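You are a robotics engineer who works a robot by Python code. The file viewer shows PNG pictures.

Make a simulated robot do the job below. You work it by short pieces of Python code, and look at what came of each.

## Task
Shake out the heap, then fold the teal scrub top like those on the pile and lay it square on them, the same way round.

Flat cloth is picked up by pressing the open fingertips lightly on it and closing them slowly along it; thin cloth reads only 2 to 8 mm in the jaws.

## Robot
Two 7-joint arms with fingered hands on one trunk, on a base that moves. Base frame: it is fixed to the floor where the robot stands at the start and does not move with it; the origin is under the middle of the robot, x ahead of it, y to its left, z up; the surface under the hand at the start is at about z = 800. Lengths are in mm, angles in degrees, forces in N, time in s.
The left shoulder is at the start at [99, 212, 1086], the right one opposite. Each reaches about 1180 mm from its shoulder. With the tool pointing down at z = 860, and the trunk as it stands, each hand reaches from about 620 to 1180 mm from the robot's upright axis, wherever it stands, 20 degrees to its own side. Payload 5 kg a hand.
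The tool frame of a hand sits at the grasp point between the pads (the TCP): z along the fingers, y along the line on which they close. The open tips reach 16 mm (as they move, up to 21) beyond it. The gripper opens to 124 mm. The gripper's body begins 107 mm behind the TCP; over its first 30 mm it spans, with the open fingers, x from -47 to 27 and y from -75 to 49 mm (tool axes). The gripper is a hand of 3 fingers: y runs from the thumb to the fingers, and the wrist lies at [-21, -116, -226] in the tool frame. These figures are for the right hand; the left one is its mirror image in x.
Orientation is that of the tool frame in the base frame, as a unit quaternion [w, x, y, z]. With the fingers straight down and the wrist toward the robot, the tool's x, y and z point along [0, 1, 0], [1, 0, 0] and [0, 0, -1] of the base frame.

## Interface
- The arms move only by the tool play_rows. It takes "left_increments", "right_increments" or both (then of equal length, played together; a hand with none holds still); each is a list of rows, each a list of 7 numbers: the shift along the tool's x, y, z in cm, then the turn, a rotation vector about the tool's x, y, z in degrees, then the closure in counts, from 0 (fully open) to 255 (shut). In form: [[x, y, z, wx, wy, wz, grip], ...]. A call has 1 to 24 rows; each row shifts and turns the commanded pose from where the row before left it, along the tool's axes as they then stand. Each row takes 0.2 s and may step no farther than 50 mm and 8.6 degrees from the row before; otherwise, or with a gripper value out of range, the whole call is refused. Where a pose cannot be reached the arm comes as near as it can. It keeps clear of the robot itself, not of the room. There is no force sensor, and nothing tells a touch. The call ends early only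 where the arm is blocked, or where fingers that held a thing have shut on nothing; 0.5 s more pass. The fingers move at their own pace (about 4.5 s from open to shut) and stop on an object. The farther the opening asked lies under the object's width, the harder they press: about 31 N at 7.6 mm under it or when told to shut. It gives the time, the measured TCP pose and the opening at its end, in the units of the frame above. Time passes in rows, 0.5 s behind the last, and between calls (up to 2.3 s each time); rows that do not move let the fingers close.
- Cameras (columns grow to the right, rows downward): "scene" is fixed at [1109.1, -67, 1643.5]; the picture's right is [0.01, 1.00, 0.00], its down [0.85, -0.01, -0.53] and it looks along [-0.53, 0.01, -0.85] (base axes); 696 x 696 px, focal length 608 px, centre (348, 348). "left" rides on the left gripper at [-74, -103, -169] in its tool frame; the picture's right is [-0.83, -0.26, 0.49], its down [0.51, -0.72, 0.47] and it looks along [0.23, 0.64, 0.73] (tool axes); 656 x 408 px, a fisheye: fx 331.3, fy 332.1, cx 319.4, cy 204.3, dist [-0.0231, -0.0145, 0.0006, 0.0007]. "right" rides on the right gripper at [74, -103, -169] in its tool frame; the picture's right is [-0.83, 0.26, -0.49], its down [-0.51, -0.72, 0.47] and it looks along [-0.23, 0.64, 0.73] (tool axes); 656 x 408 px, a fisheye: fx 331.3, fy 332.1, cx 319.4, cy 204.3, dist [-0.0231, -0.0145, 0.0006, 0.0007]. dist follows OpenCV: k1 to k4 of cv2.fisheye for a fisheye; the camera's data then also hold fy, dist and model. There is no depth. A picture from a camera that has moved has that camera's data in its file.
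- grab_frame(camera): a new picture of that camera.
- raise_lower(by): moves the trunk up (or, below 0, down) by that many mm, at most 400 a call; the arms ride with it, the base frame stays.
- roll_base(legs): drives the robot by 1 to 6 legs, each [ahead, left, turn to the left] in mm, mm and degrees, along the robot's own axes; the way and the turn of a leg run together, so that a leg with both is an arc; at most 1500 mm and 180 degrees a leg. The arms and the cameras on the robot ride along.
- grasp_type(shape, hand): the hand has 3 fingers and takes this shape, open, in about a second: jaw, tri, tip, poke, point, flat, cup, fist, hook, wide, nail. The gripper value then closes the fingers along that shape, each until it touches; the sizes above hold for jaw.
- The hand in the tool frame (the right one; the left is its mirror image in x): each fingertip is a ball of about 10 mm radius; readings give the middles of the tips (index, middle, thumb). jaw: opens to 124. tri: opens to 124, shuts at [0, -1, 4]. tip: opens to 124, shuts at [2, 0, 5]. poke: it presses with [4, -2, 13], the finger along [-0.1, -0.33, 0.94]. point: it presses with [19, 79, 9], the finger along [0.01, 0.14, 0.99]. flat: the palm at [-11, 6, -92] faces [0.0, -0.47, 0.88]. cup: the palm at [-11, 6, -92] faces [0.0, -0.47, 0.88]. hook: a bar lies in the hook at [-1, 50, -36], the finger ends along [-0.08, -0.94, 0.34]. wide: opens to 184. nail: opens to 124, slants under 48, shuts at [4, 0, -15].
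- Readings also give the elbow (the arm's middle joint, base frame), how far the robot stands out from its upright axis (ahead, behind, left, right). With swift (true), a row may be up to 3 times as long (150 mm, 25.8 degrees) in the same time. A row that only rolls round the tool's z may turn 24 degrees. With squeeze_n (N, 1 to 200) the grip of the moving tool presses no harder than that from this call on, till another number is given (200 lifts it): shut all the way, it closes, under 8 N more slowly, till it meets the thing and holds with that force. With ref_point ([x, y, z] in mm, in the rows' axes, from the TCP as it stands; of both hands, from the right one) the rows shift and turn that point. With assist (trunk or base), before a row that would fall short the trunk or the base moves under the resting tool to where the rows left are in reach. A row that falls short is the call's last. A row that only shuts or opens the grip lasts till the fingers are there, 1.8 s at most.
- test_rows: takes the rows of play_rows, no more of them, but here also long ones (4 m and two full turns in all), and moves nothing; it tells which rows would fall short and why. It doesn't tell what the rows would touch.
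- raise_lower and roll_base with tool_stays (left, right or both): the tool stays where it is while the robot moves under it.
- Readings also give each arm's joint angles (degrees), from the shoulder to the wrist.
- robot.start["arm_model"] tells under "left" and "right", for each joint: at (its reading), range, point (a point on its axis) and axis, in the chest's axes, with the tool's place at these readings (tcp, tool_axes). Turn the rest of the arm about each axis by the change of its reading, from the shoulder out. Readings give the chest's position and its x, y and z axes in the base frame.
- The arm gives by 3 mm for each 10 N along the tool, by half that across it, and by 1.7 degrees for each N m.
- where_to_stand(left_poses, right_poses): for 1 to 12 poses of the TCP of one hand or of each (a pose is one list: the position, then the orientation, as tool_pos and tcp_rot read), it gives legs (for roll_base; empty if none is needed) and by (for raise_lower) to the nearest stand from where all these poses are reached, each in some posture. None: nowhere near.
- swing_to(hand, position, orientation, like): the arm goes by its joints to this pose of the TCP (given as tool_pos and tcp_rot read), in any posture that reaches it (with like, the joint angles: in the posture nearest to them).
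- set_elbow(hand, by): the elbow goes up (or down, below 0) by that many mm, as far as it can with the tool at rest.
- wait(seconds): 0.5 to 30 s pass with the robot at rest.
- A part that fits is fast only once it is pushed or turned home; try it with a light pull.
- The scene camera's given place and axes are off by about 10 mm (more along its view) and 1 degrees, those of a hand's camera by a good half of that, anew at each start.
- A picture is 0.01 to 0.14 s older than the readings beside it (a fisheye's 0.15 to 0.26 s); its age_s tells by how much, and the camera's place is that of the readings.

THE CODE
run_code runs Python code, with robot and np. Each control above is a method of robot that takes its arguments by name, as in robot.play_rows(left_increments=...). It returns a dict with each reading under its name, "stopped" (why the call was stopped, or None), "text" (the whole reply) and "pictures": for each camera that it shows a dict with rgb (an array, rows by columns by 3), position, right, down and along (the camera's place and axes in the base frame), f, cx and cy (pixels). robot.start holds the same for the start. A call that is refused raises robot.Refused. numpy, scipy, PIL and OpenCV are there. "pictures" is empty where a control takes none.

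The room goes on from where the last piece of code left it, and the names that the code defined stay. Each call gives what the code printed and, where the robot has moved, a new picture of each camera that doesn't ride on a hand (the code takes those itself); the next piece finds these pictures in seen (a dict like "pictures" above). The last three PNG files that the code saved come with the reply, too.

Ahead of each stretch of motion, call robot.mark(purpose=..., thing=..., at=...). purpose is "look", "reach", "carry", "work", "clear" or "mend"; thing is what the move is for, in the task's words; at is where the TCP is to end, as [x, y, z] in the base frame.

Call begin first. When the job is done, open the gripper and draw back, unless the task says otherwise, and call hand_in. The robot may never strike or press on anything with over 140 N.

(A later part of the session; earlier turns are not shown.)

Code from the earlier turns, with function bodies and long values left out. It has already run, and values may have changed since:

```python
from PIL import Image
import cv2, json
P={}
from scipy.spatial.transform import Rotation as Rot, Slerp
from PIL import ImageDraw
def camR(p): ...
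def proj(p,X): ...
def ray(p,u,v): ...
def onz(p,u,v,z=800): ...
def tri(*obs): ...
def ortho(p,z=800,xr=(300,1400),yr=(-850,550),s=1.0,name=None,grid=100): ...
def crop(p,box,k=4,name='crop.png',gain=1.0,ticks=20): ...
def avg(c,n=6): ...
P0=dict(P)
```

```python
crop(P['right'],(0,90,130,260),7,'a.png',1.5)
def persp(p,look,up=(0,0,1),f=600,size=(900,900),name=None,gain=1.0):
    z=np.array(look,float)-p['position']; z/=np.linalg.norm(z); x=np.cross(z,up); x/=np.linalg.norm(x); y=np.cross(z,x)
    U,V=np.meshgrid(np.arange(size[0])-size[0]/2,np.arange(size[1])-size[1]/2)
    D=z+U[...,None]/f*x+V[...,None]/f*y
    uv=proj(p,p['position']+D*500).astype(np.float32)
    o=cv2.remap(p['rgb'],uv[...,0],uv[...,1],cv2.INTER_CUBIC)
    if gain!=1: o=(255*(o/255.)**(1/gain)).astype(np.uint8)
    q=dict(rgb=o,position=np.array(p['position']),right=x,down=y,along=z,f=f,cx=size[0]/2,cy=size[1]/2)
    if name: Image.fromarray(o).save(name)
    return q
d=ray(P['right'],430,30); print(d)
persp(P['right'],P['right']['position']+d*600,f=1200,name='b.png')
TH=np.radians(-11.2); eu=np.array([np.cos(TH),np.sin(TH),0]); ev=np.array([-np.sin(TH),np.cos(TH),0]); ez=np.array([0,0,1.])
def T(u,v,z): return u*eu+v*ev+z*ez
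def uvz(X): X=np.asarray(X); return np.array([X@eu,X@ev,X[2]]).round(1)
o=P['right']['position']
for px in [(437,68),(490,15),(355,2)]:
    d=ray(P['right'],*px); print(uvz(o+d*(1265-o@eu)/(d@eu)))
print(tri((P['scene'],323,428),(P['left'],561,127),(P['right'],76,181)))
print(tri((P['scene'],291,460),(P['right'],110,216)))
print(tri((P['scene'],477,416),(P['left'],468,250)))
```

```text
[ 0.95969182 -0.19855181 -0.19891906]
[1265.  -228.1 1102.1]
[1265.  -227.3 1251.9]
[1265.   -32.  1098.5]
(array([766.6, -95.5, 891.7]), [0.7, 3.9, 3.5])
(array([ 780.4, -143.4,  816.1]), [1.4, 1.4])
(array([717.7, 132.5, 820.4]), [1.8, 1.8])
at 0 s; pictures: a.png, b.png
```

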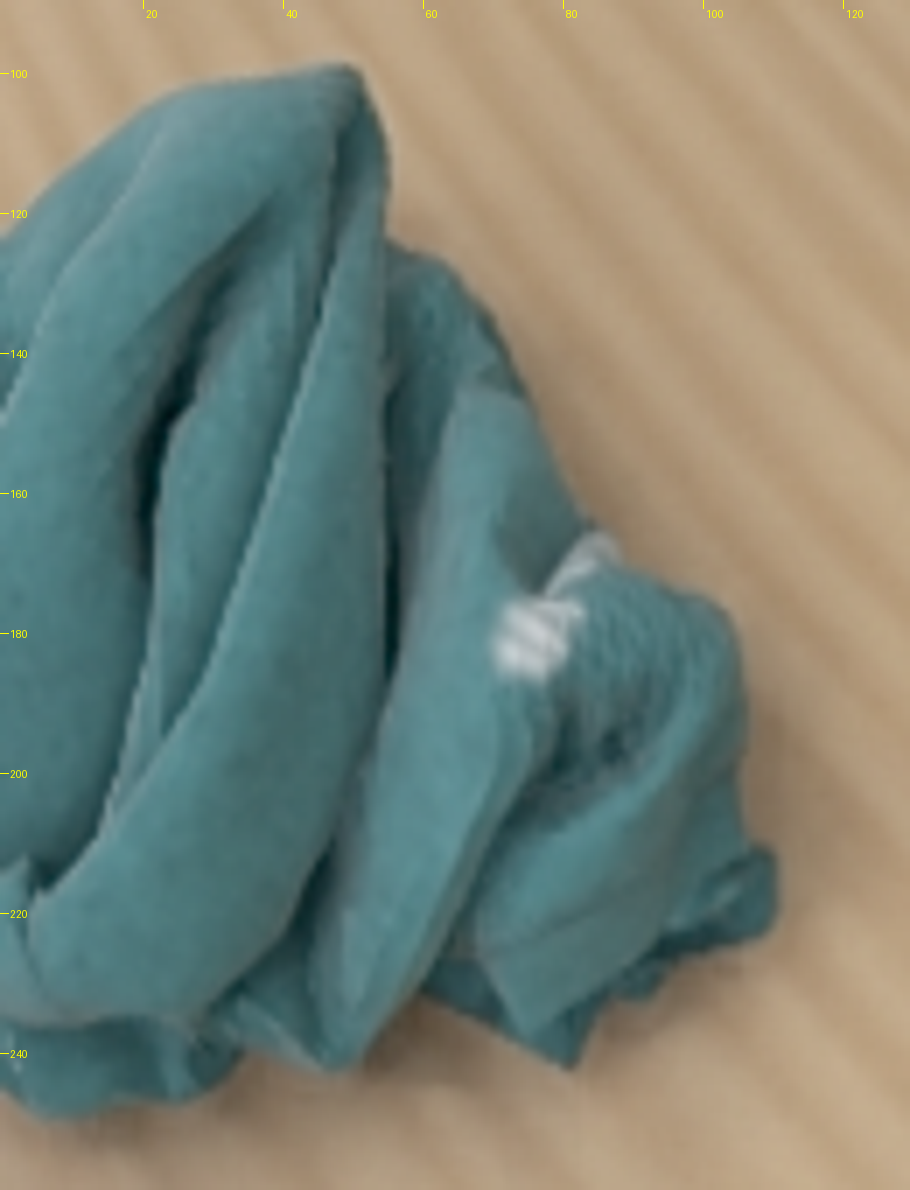

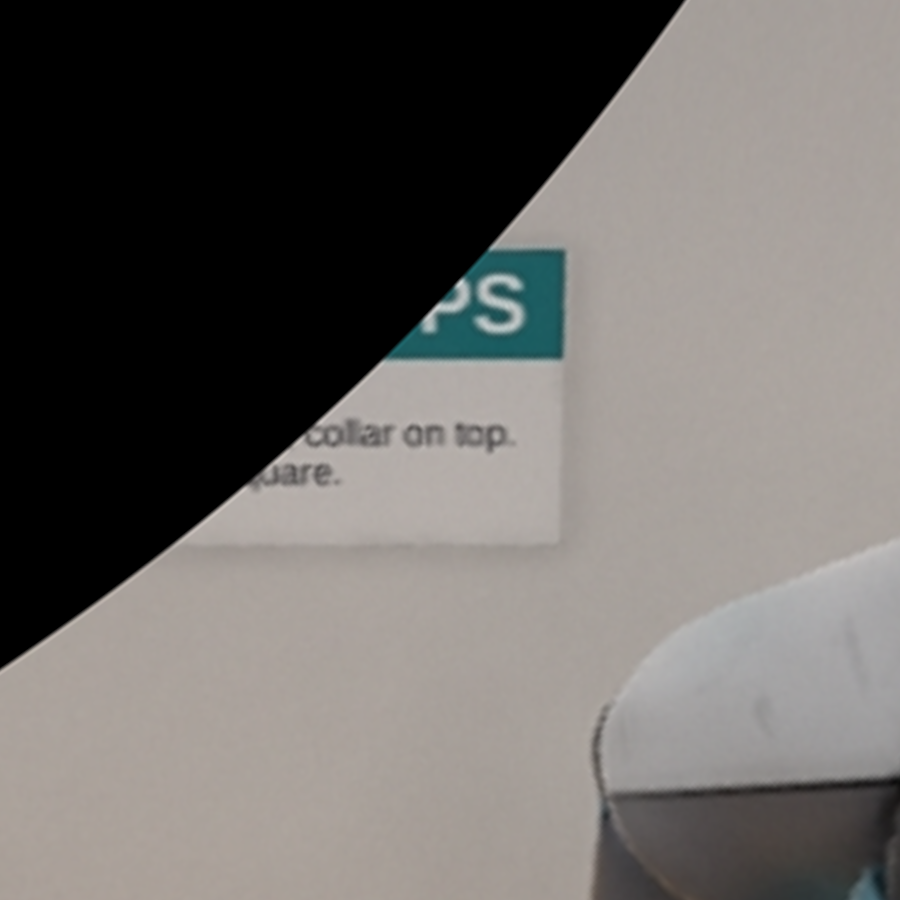

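```python
S={'r':robot.start}
def Rq(q): return Rot.from_quat([q[1],q[2],q[3],q[0]])
def qR(R): q=R.as_quat(); return [float(q[3]),float(q[0]),float(q[1]),float(q[2])]
R0=Rot.from_matrix(np.array([[0,1,0],[1,0,0],[0,0,-1.]]).T)
def ori(yaw=0,pitch=0,roll=0,spin=0):
    # spin about the fingers first, pitch = fingers forward, roll = fingers to the left, yaw about the upright
    return Rot.from_euler('z',yaw,degrees=True)*Rot.from_euler('x',roll,degrees=True)*Rot.from_euler('y',-pitch,degrees=True)*Rot.from_euler('z',spin,degrees=True)*R0
def pose(h): r=S['r']; return np.array(r[h+'_tool_pos'],float),Rq(r[h+'_tcp_rot'])
G={'left':0,'right':0}
CMD={h:pose(h) for h in G}
def cnt(mm): return float(np.clip(255*(1-mm/124),0,255))
def dense(h,wps,start=None):
    p,R=start or CMD[h]; g=G[h]; out=[(p,R,g)]
    for w in wps:
        p1=np.array(w[0],float) if w[0] is not None else p
        R1=w[1] if len(w)>1 and w[1] is not None else R
        g1=w[2] if len(w)>2 and w[2] is not None else g
        out.append((p1,R1,g1)); p,R,g=p1,R1,g1
    return out
def at(W,s):
    i=min(int(s),len(W)-2); t=s-i; a,b=W[i],W[i+1]
    return a[0]+(b[0]-a[0])*t, a[1]*Rot.from_rotvec((a[1].inv()*b[1]).as_rotvec()*t), b[2]
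def plan(left=None,right=None,step=40,deg=7.5,ease=True,nmin=1):
    W={h:dense(h,w) for h,w in (('left',left),('right',right)) if w}
    n=len(next(iter(W.values())))-1
    assert all(len(w)-1==n for w in W.values())
    st=np.broadcast_to(step,(n,))
    c=[max(max(np.linalg.norm(w[i+1][0]-w[i][0])/st[i],np.degrees((w[i][1].inv()*w[i+1][1]).magnitude())/deg) for w in W.values())+1e-6 for i in range(n)]
    C=np.r_[0,np.cumsum(c)]; N=max(int(np.ceil(C[-1]+(1.0 if ease and C[-1]>1.5 else 0)-1e-3)),nmin)
    wts=np.ones(N)
    if ease and N>=3: wts[0]=wts[-1]=.5
    ts=np.cumsum(wts)/wts.sum()*C[-1]; ss=np.interp(ts,C,np.arange(n+1))
    return {h:[at(w,min(s,n-1e-9)) for s in ss] for h,w in W.items()}
def torows(h,seq,start=None):
    p,R=start or CMD[h]; rows=[]
    for p1,R1,g in seq:
        rows.append([float(x) for x in np.r_[R.inv().apply(p1-p)/10,np.degrees((R.inv()*R1).as_rotvec()),g]]); p,R=p1,R1
    return rows
def test(pl):
    N=len(next(iter(pl.values()))); k=int(np.ceil(N/24)); idx=sorted(set(list(range(k-1,N,k))+[N-1]))[-24:]
    r=robot.test_rows(**{h+'_increments':torows(h,[s[i] for i in idx]) for h,s in pl.items()}); print(r['text'][:1500]); return r
def show(r=None):
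    r=r or S['r']
    for h in G:
        p,R=pose(h); print(h,p,'uvz',uvz(p),'err',(p-CMD[h][0]).round(1),round(np.degrees((R.inv()*CMD[h][1]).magnitude()),1),'open',r[h+'_opening'],'q',r[h+'_joint angles'],'elb',r[h+'_elbow'])
    print('t',r['time_s'],'stopped',r['stopped'],'chest',r['chest position'],r['trunk travel left (down, up)'])
def sync():
    for h in G: CMD[h]=pose(h)
def play(pl,quiet=False,**kw):
    N=len(next(iter(pl.values()))); k=int(np.ceil(N/24)); m=int(np.ceil(N/k))
    for i in range(0,N,m):
        r=robot.play_rows(**{h+'_increments':torows(h,s[i:i+m]) for h,s in pl.items()},**kw); S['r']=r
        for h,s in pl.items(): e=s[i:i+m][-1]; CMD[h]=(e[0],e[1]); G[h]=e[2]
        if r['stopped']:
            print('STOPPED',r['stopped']); show(); sync(); return r
    if not quiet: show()
    return r
def move(left=None,right=None,step=40,deg=7.5,ease=True,nmin=1,quiet=False,**kw): return play(plan(left,right,step,deg,ease,nmin),quiet,**kw)
def mark(purpose,thing,at): robot.mark(purpose=purpose,thing=thing,at=[float(x) for x in at])
def snap(cs=('scene','left','right'),k=2,gain=1.3,n=3):
    for c in cs:
        P[c]=avg(c,n); crop(P[c],(0,0,P[c]['rgb'].shape[1],P[c]['rgb'].shape[0]),k,c+'.png',gain,50)
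pl=plan(right=[([745,-165,980],ori(10,5),cnt(90))])
test(pl)
mark('reach','teal scrub top',[745,-165,980])
r=play(pl); print(r['text'])
snap(('right',))
```

```text
every row is in reach
right fingertips at the last pose, as now bent (base frame): [[814.0, -144.0, 982.0], [819.0, -168.0, 981.0], [675.0, -177.0, 972.0]]
left [ 634.5  254.6 1134. ] uvz [ 573.  373. 1134.] err [-0.2  0.2  0.2] 0.0 open 123.9 q [139.5, 63.1, -66.6, 122.6, 82.4, -97.5, 57.2] elb [335.1, 624.1, 1155.9]
right [ 744.5 -164.5  980.2] uvz [762.3 -16.8 980.2] err [-0.5  0.5  0.2] 0.2 open 88.0 q [-3.1, 136.0, 41.1, 119.3, 74.5, -43.7, 69.9] elb [348.1, -527.2, 1346.9]
t 2.1 stopped None chest [82.9, 0.3, 1097.5] [-274.0, 289.0]
time_s: 2.1
left_tool_pos: [634.5, 254.6, 1134.0]
left_tcp_rot: [0.0, 0.705, 0.709, -0.002]
left_opening: 123.9
left_shape: jaw
left_fingertips: [[-8.8, 71.8, 4.4], [16.9, 71.5, 4.8], [0.4, -72.1, 1.8]]
left_joint angles: [139.5, 63.1, -66.6, 122.6, 82.4, -97.5, 57.2]
left_elbow: [335.1, 624.1, 1155.9]
right_tool_pos: [744.5, -164.5, 980.2]
right_tcp_rot: [0.029, 0.643, 0.765, 0.033]
right_opening: 88.0
right_shape: jaw
right_fingertips: [[8.0, 54.7, 5.4], [-15.6, 54.9, 4.6], [-0.2, -55.9, 3.4]]
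right_joint angles: [-3.1, 136.0, 41.1, 119.3, 74.5, -43.7, 69.9]
right_elbow: [348.1, -527.2, 1346.9]
right joints allow a turn about the tool's z of: [90.0, -160.0]
trunk travel left (down, up): [-274.0, 289.0]
robot x, y, heading: [0.4, 1.7, 0.1]
stands out: [830.0, 300.0, 710.0, 620.0]
chest position: [82.9, 0.3, 1097.5]
chest axes: [[0.8071, 0.0, -0.5904], [-0.0001, 1.0, -0.0001], [0.5904, 0.0001, 0.8071]]
at 2 s; pictures: scene, right.png
```

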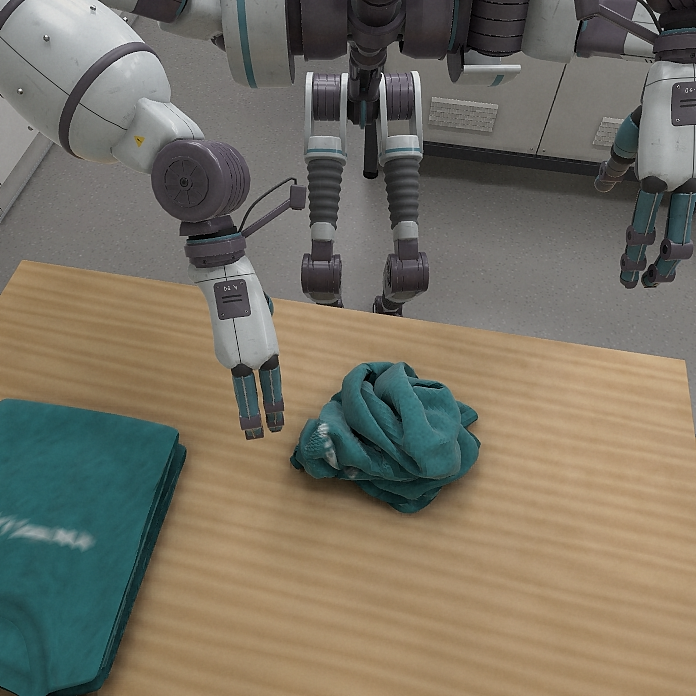

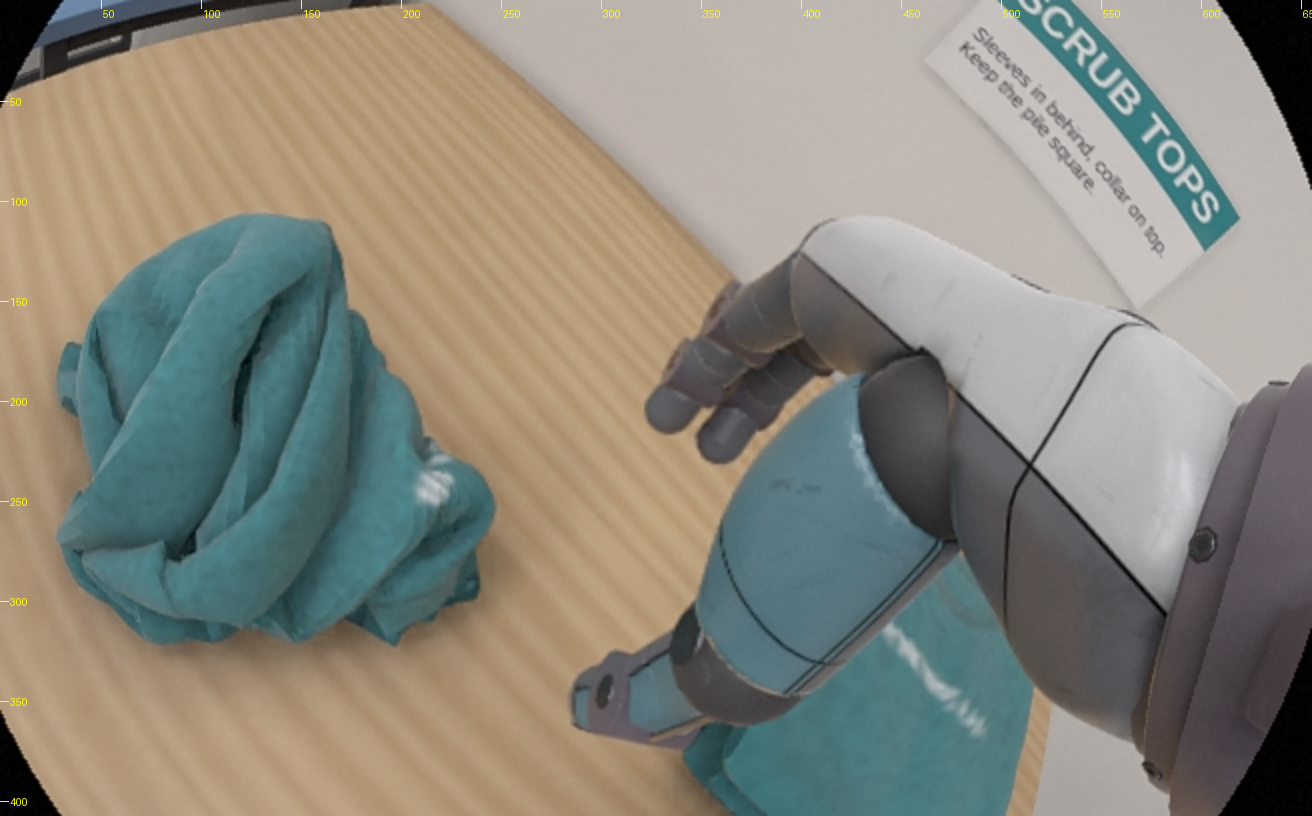

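```python
P1=dict(P)
crop(P['right'],(130,200,270,335),8,'a.png',1.5,10)
print(tri((P0['right'],80.5,241.5),(P['right'],197,321.5)))
print(tri((P0['right'],110,221),(P['right'],239,297),(P0['scene'],290,461)))
print(tri((P0['right'],76,181),(P['right'],216,242),(P0['scene'],323,428)))
print(tri((P0['right'],74,236),(P['right'],190,314)))
ortho(P0['right'],z=840,xr=(650,860),yr=(-200,0),s=4,name='b.png',grid=20)
ortho(P0['scene'],z=840,xr=(650,860),yr=(-200,0),s=4,name='c.png',grid=20)
```

```text
(array([ 724.8, -122. ,  804.8]), [1.4, 1.4])
(array([ 778.2, -144.8,  806.6]), [1.7, 1.3, 2.2])
(array([765.3, -94.7, 890.1]), [1.9, 2.8, 1.4])
(array([ 723.3, -111.8,  814.5]), [1.7, 1.7])
at 2 s; pictures: a.png, b.png, c.png
```

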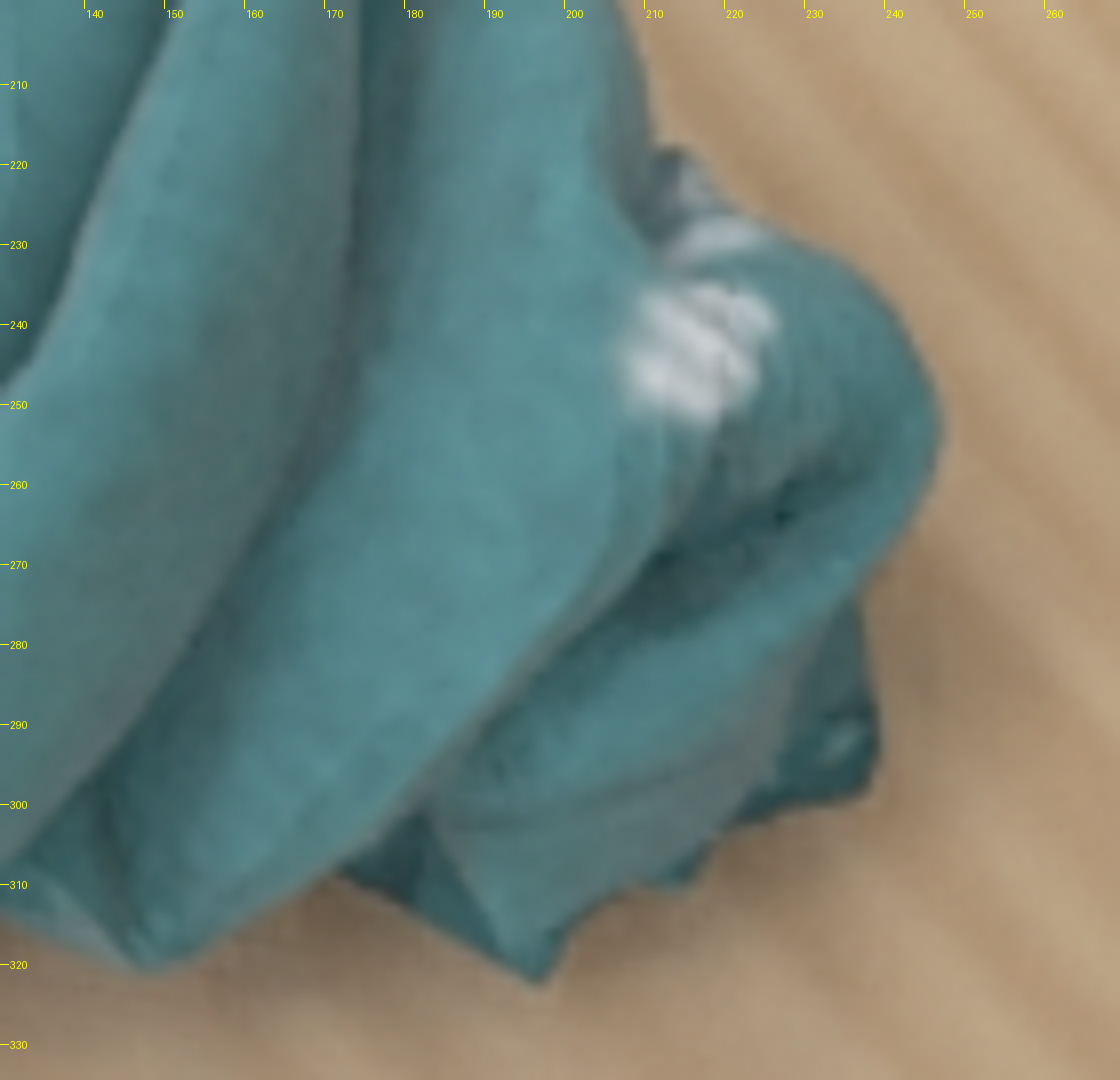

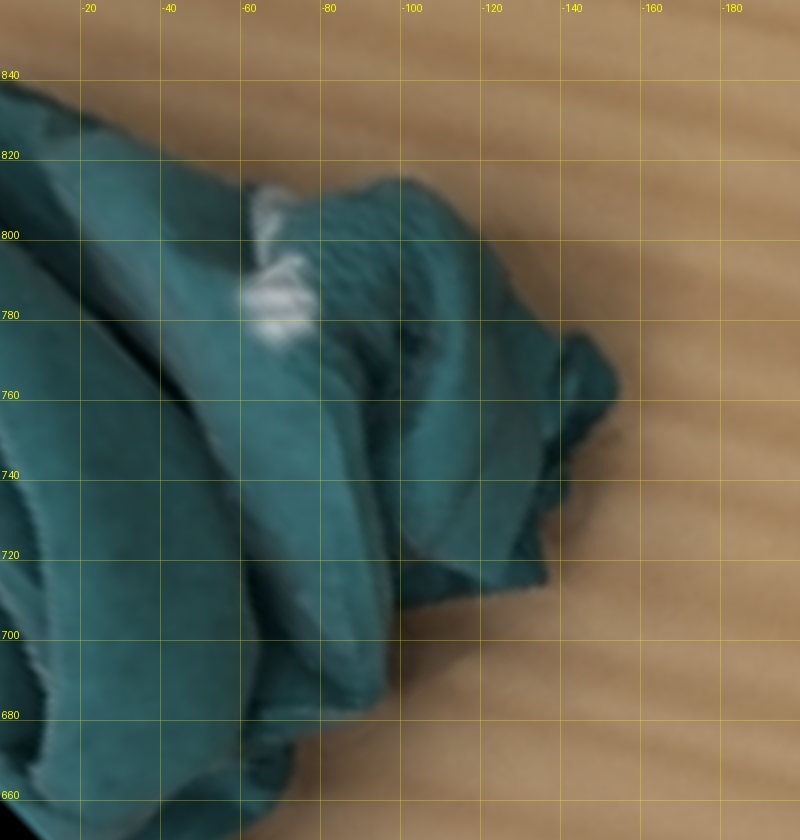

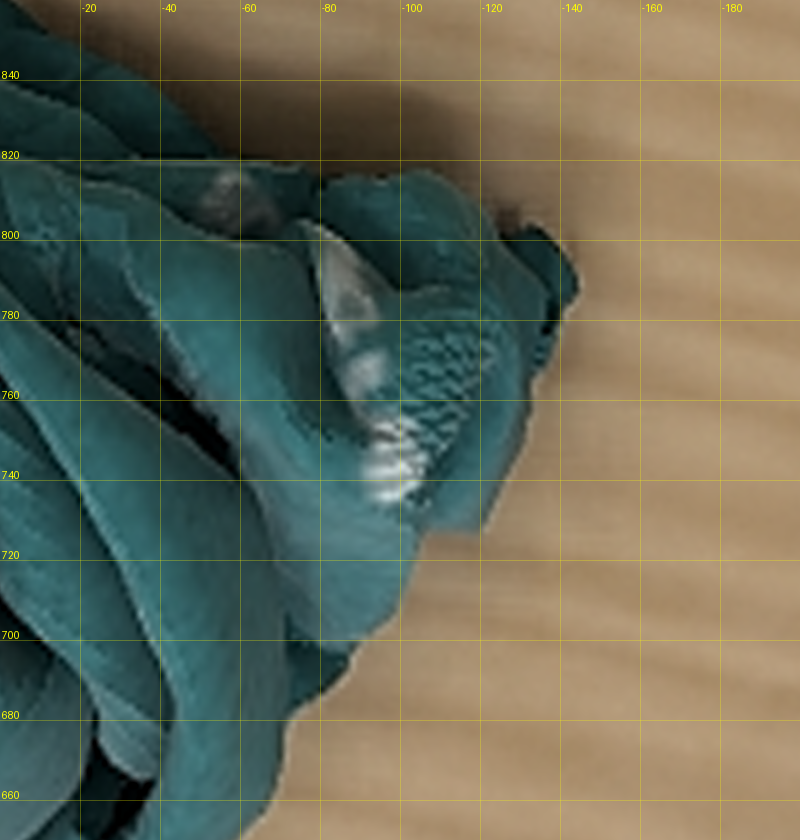

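```python
Rg=ori(-12,0,15)
pl=plan(right=[([738,-134,890],Rg,cnt(48)),([736,-119,822],Rg,cnt(48))],step=[35,22])
test(pl)
mark('reach','teal scrub top, shoulder by the collar',[736,-119,822])
play(pl)
snap(('right',))
crop(avg('scene',2),(220,330,420,530),5,'a.png',1.4)
```

```text
every row is in reach
right fingertips at the last pose, as now bent (base frame): [[791.0, -121.0, 819.0], [787.0, -144.0, 813.0], [682.0, -106.0, 819.0]]
left [ 634.2  254.6 1134.2] uvz [ 572.7  372.9 1134.2] err [-0.5  0.2  0.4] 0.0 open 123.9 q [139.5, 63.1, -66.6, 122.6, 82.4, -97.5, 57.2] elb [335.0, 623.0, 1156.0]
right [ 736.2 -119.   823.9] uvz [745.3  26.3 823.9] err [0.2 0.  1.9] 0.5 open 48.1 q [-24.6, 136.4, 47.3, 121.9, 50.8, -50.3, 112.8] elb [429.0, -523.1, 1241.9]
t 4.1 stopped None chest [82.6, 0.4, 1097.4] [-274.0, 289.0]
at 4 s; pictures: scene, right.png, a.png
```

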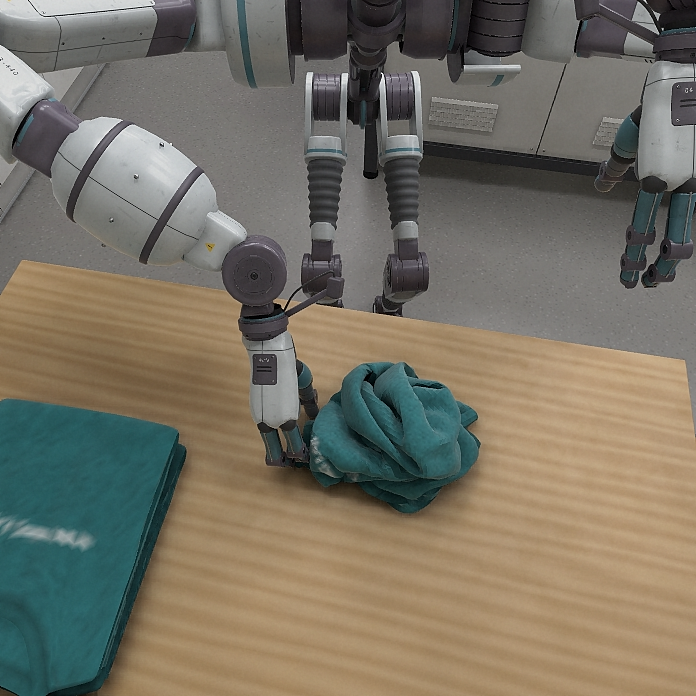

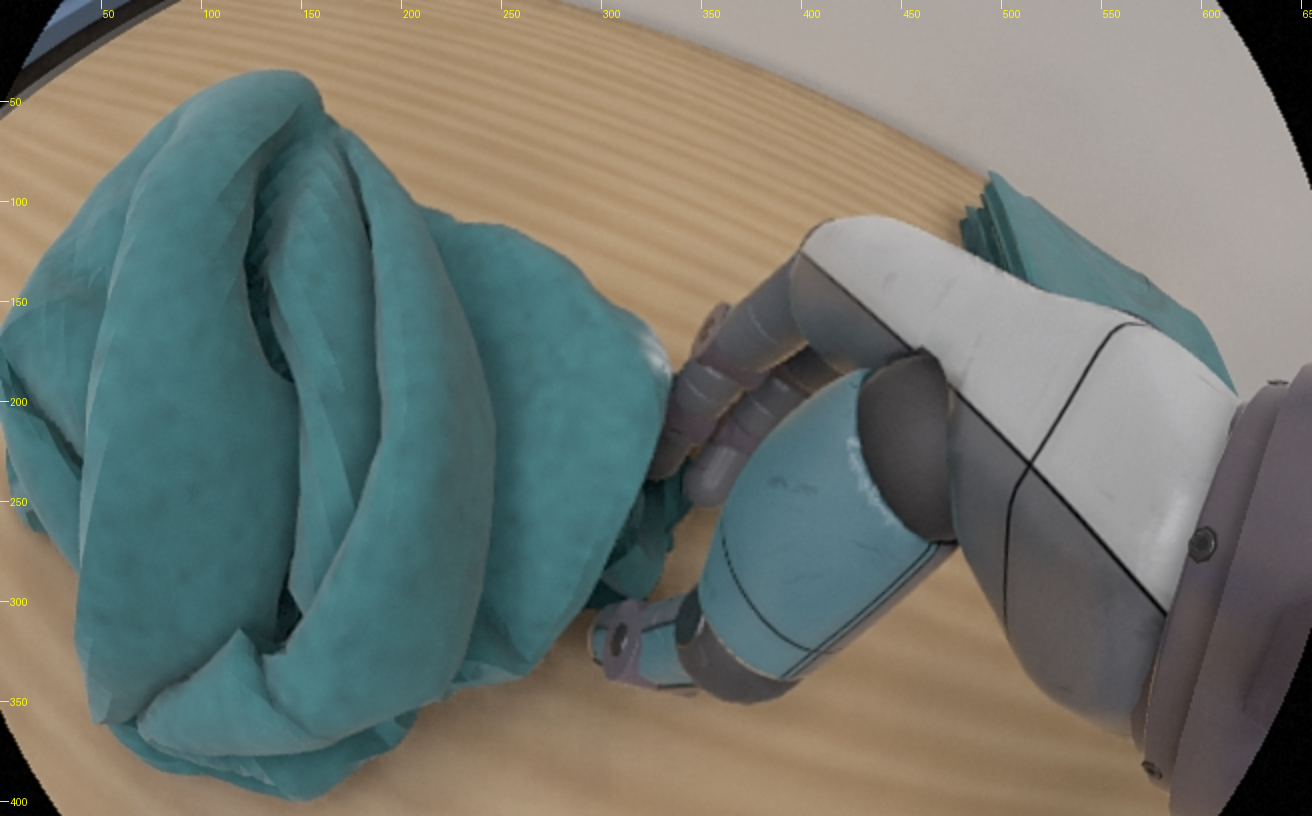

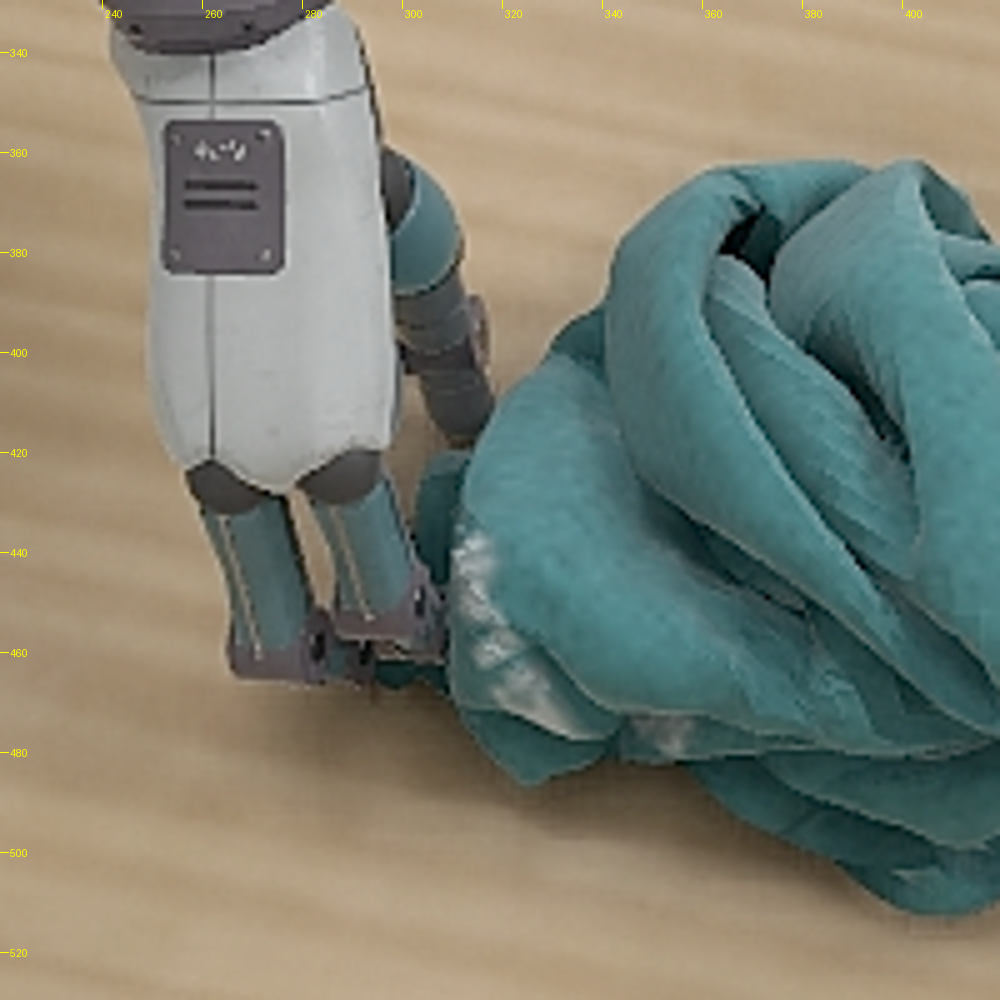

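```python
def grip(**g):
    pl={h:[(CMD[h][0],CMD[h][1],v)] for h,v in g.items()}
    return play(pl)
mark('work','teal scrub top, pinch the shoulder',CMD['right'][0])
grip(right=255)
snap(('right',))
test(plan(right=[([736,-110,950],ori(-5,10,10)),([700,-60,1480],ori(10,70,0))]))
```

```text
left [ 634.5  254.6 1133.9] uvz [ 573.   373.  1133.9] err [-0.2  0.2  0.1] 0.0 open 123.9 q [139.5, 63.1, -66.6, 122.6, 82.4, -97.5, 57.2] elb [334.9, 624.0, 1156.0]
right [ 736.5 -118.6  823.5] uvz [745.5  26.7 823.5] err [0.5 0.4 1.5] 0.5 open 0.0 q [-24.6, 136.4, 47.4, 121.9, 50.9, -50.2, 112.8] elb [429.0, -523.1, 1241.9]
t 6.9 stopped None chest [83.0, 0.4, 1097.3] [-274.0, 289.0]
every row is in reach
right fingertips at the last pose, as now bent (base frame): [[706.0, -49.0, 1484.0], [705.0, -75.0, 1479.0], [701.0, -62.0, 1473.0]]
at 7 s; pictures: scene, right.png
```

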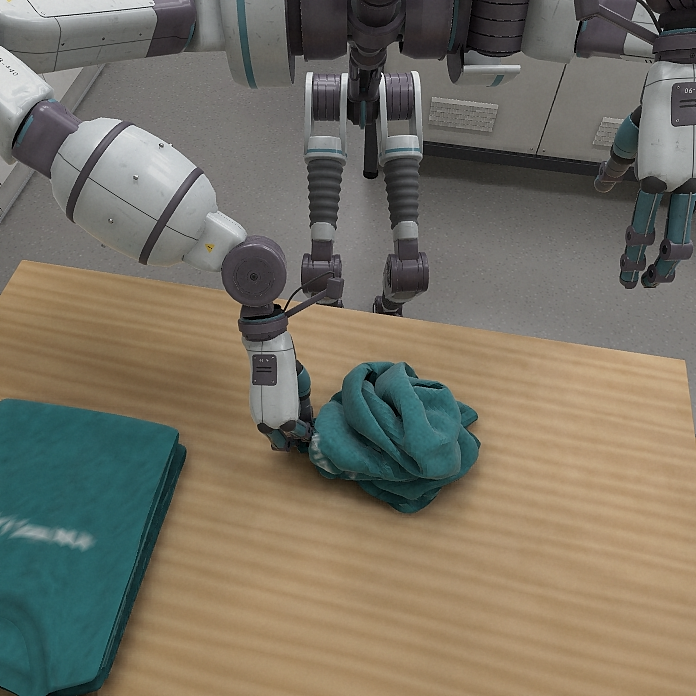

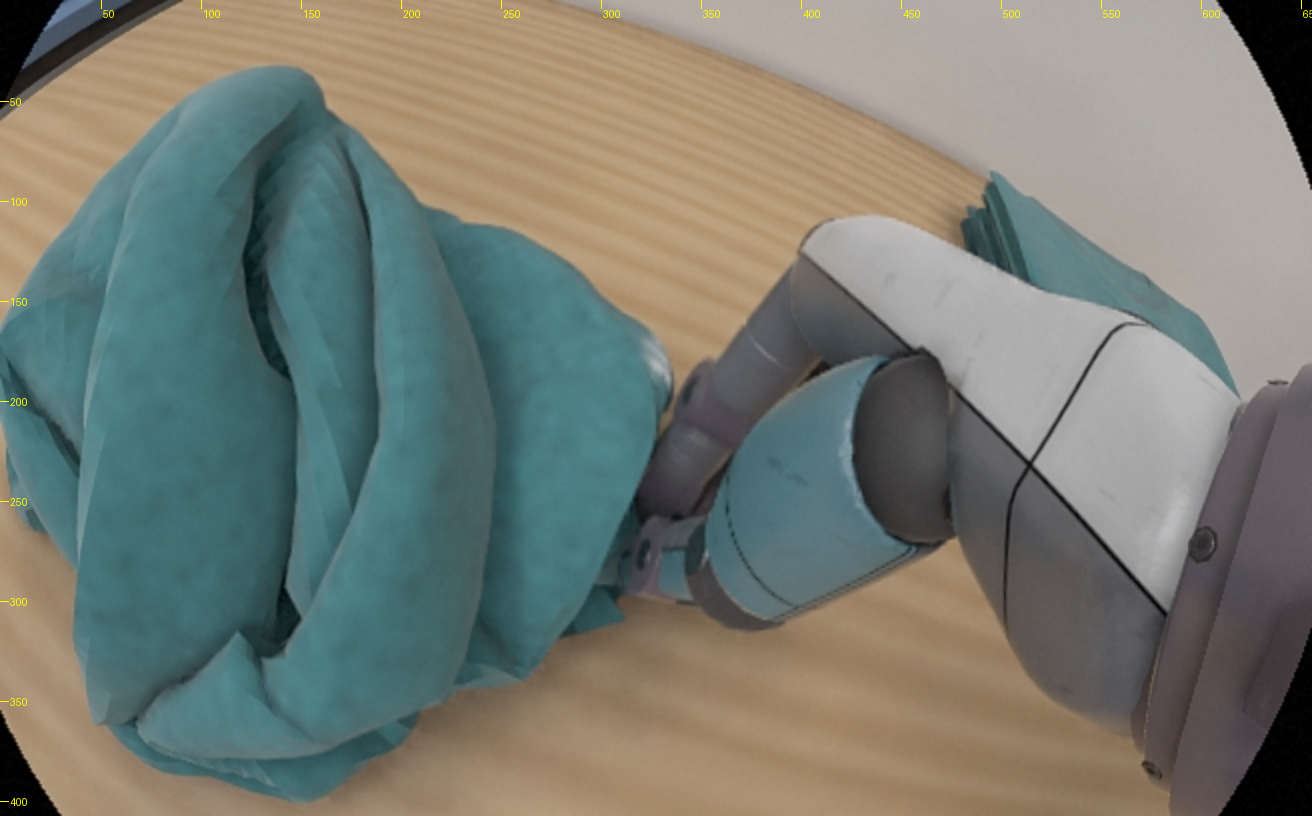

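```python
mark('work','teal scrub top, lift from the heap',[736,-125,920])
move(right=[([736,-125,920],ori(-8,5,12))],step=30)
print(S['r']['right_fingertips'])
snap(('right',))
crop(avg('scene',2),(220,330,420,530),5,'a.png',1.4)
```

```text
left [ 634.9  254.3 1133.7] uvz [ 573.4  372.8 1133.7] err [ 0.2 -0.1 -0.1] 0.2 open 123.9 q [139.5, 63.1, -66.5, 122.5, 82.4, -97.5, 57.2] elb [335.0, 623.0, 1156.0]
right [ 736.7 -124.6  920.6] uvz [746.9  20.9 920.6] err [0.7 0.4 0.6] 0.3 open 0.0 q [-14.1, 135.7, 47.7, 123.7, 59.0, -52.3, 104.1] elb [392.9, -527.0, 1296.9]
t 8.7 stopped None chest [83.3, 0.1, 1097.3] [-274.0, 289.0]
[[9.8, 5.8, 6.1], [-14.9, -0.5, 3.3], [-1.5, -6.5, 3.2]]
at 9 s; pictures: scene, right.png, a.png
```

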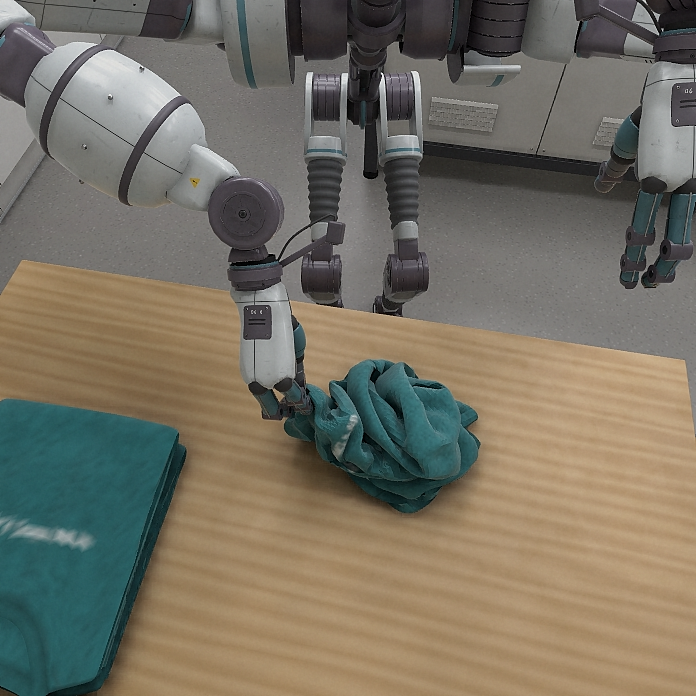

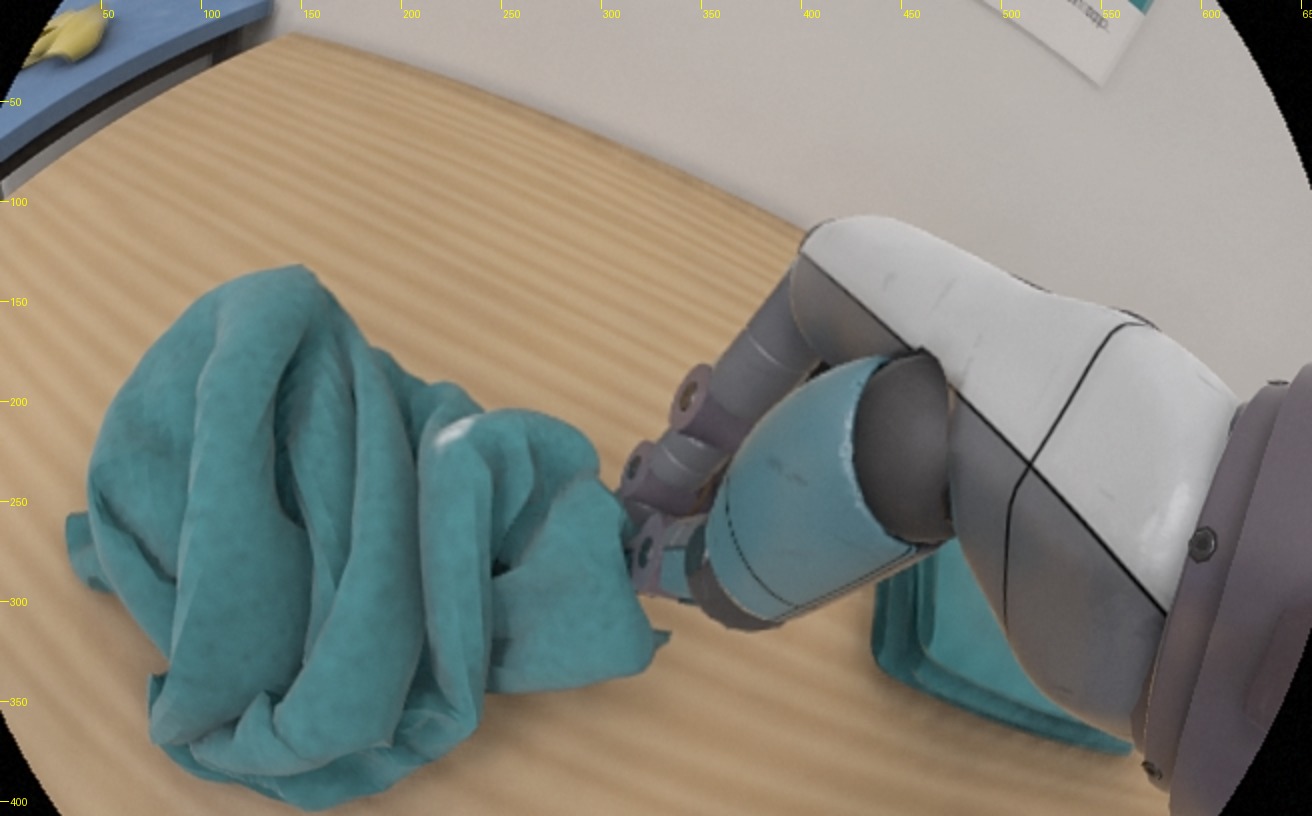

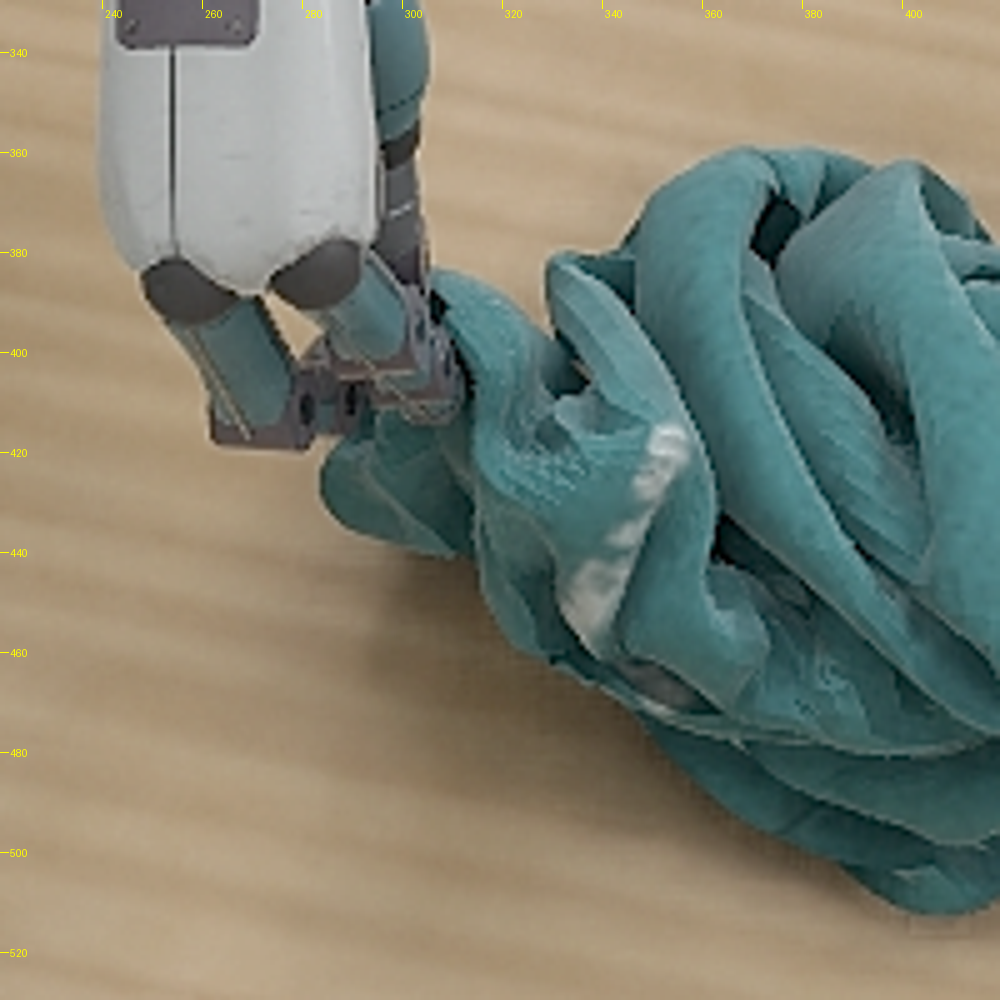

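```python
pl=plan(right=[([725,-70,1100],ori(0,20,5)),([700,-40,1390],ori(10,50,0))],step=42)
test(pl)
mark('work','teal scrub top, lift from the heap',[700,-40,1390])
play(pl)
snap()
```

```text
every row is in reach
right fingertips at the last pose, as now bent (base frame): [[706.0, -29.0, 1390.0], [705.0, -55.0, 1388.0], [698.0, -42.0, 1383.0]]
left [ 634.7  254.4 1133.9] uvz [ 573.2  372.8 1133.9] err [0.  0.  0.1] 0.0 open 123.9 q [139.6, 63.1, -66.5, 122.5, 82.5, -97.5, 57.2] elb [335.0, 623.0, 1156.0]
right [ 700.8  -40.5 1391.2] uvz [ 695.3   96.4 1391.2] err [ 0.8 -0.5  1.2] 0.3 open 0.0 q [10.5, 138.2, 67.2, 120.1, 54.0, -58.3, 88.3] elb [276.0, -506.1, 1419.9]
t 12.7 stopped None chest [83.1, -0.1, 1097.0] [-274.0, 289.0]
at 15 s; pictures: scene, scene.png, left.png, right.png
```

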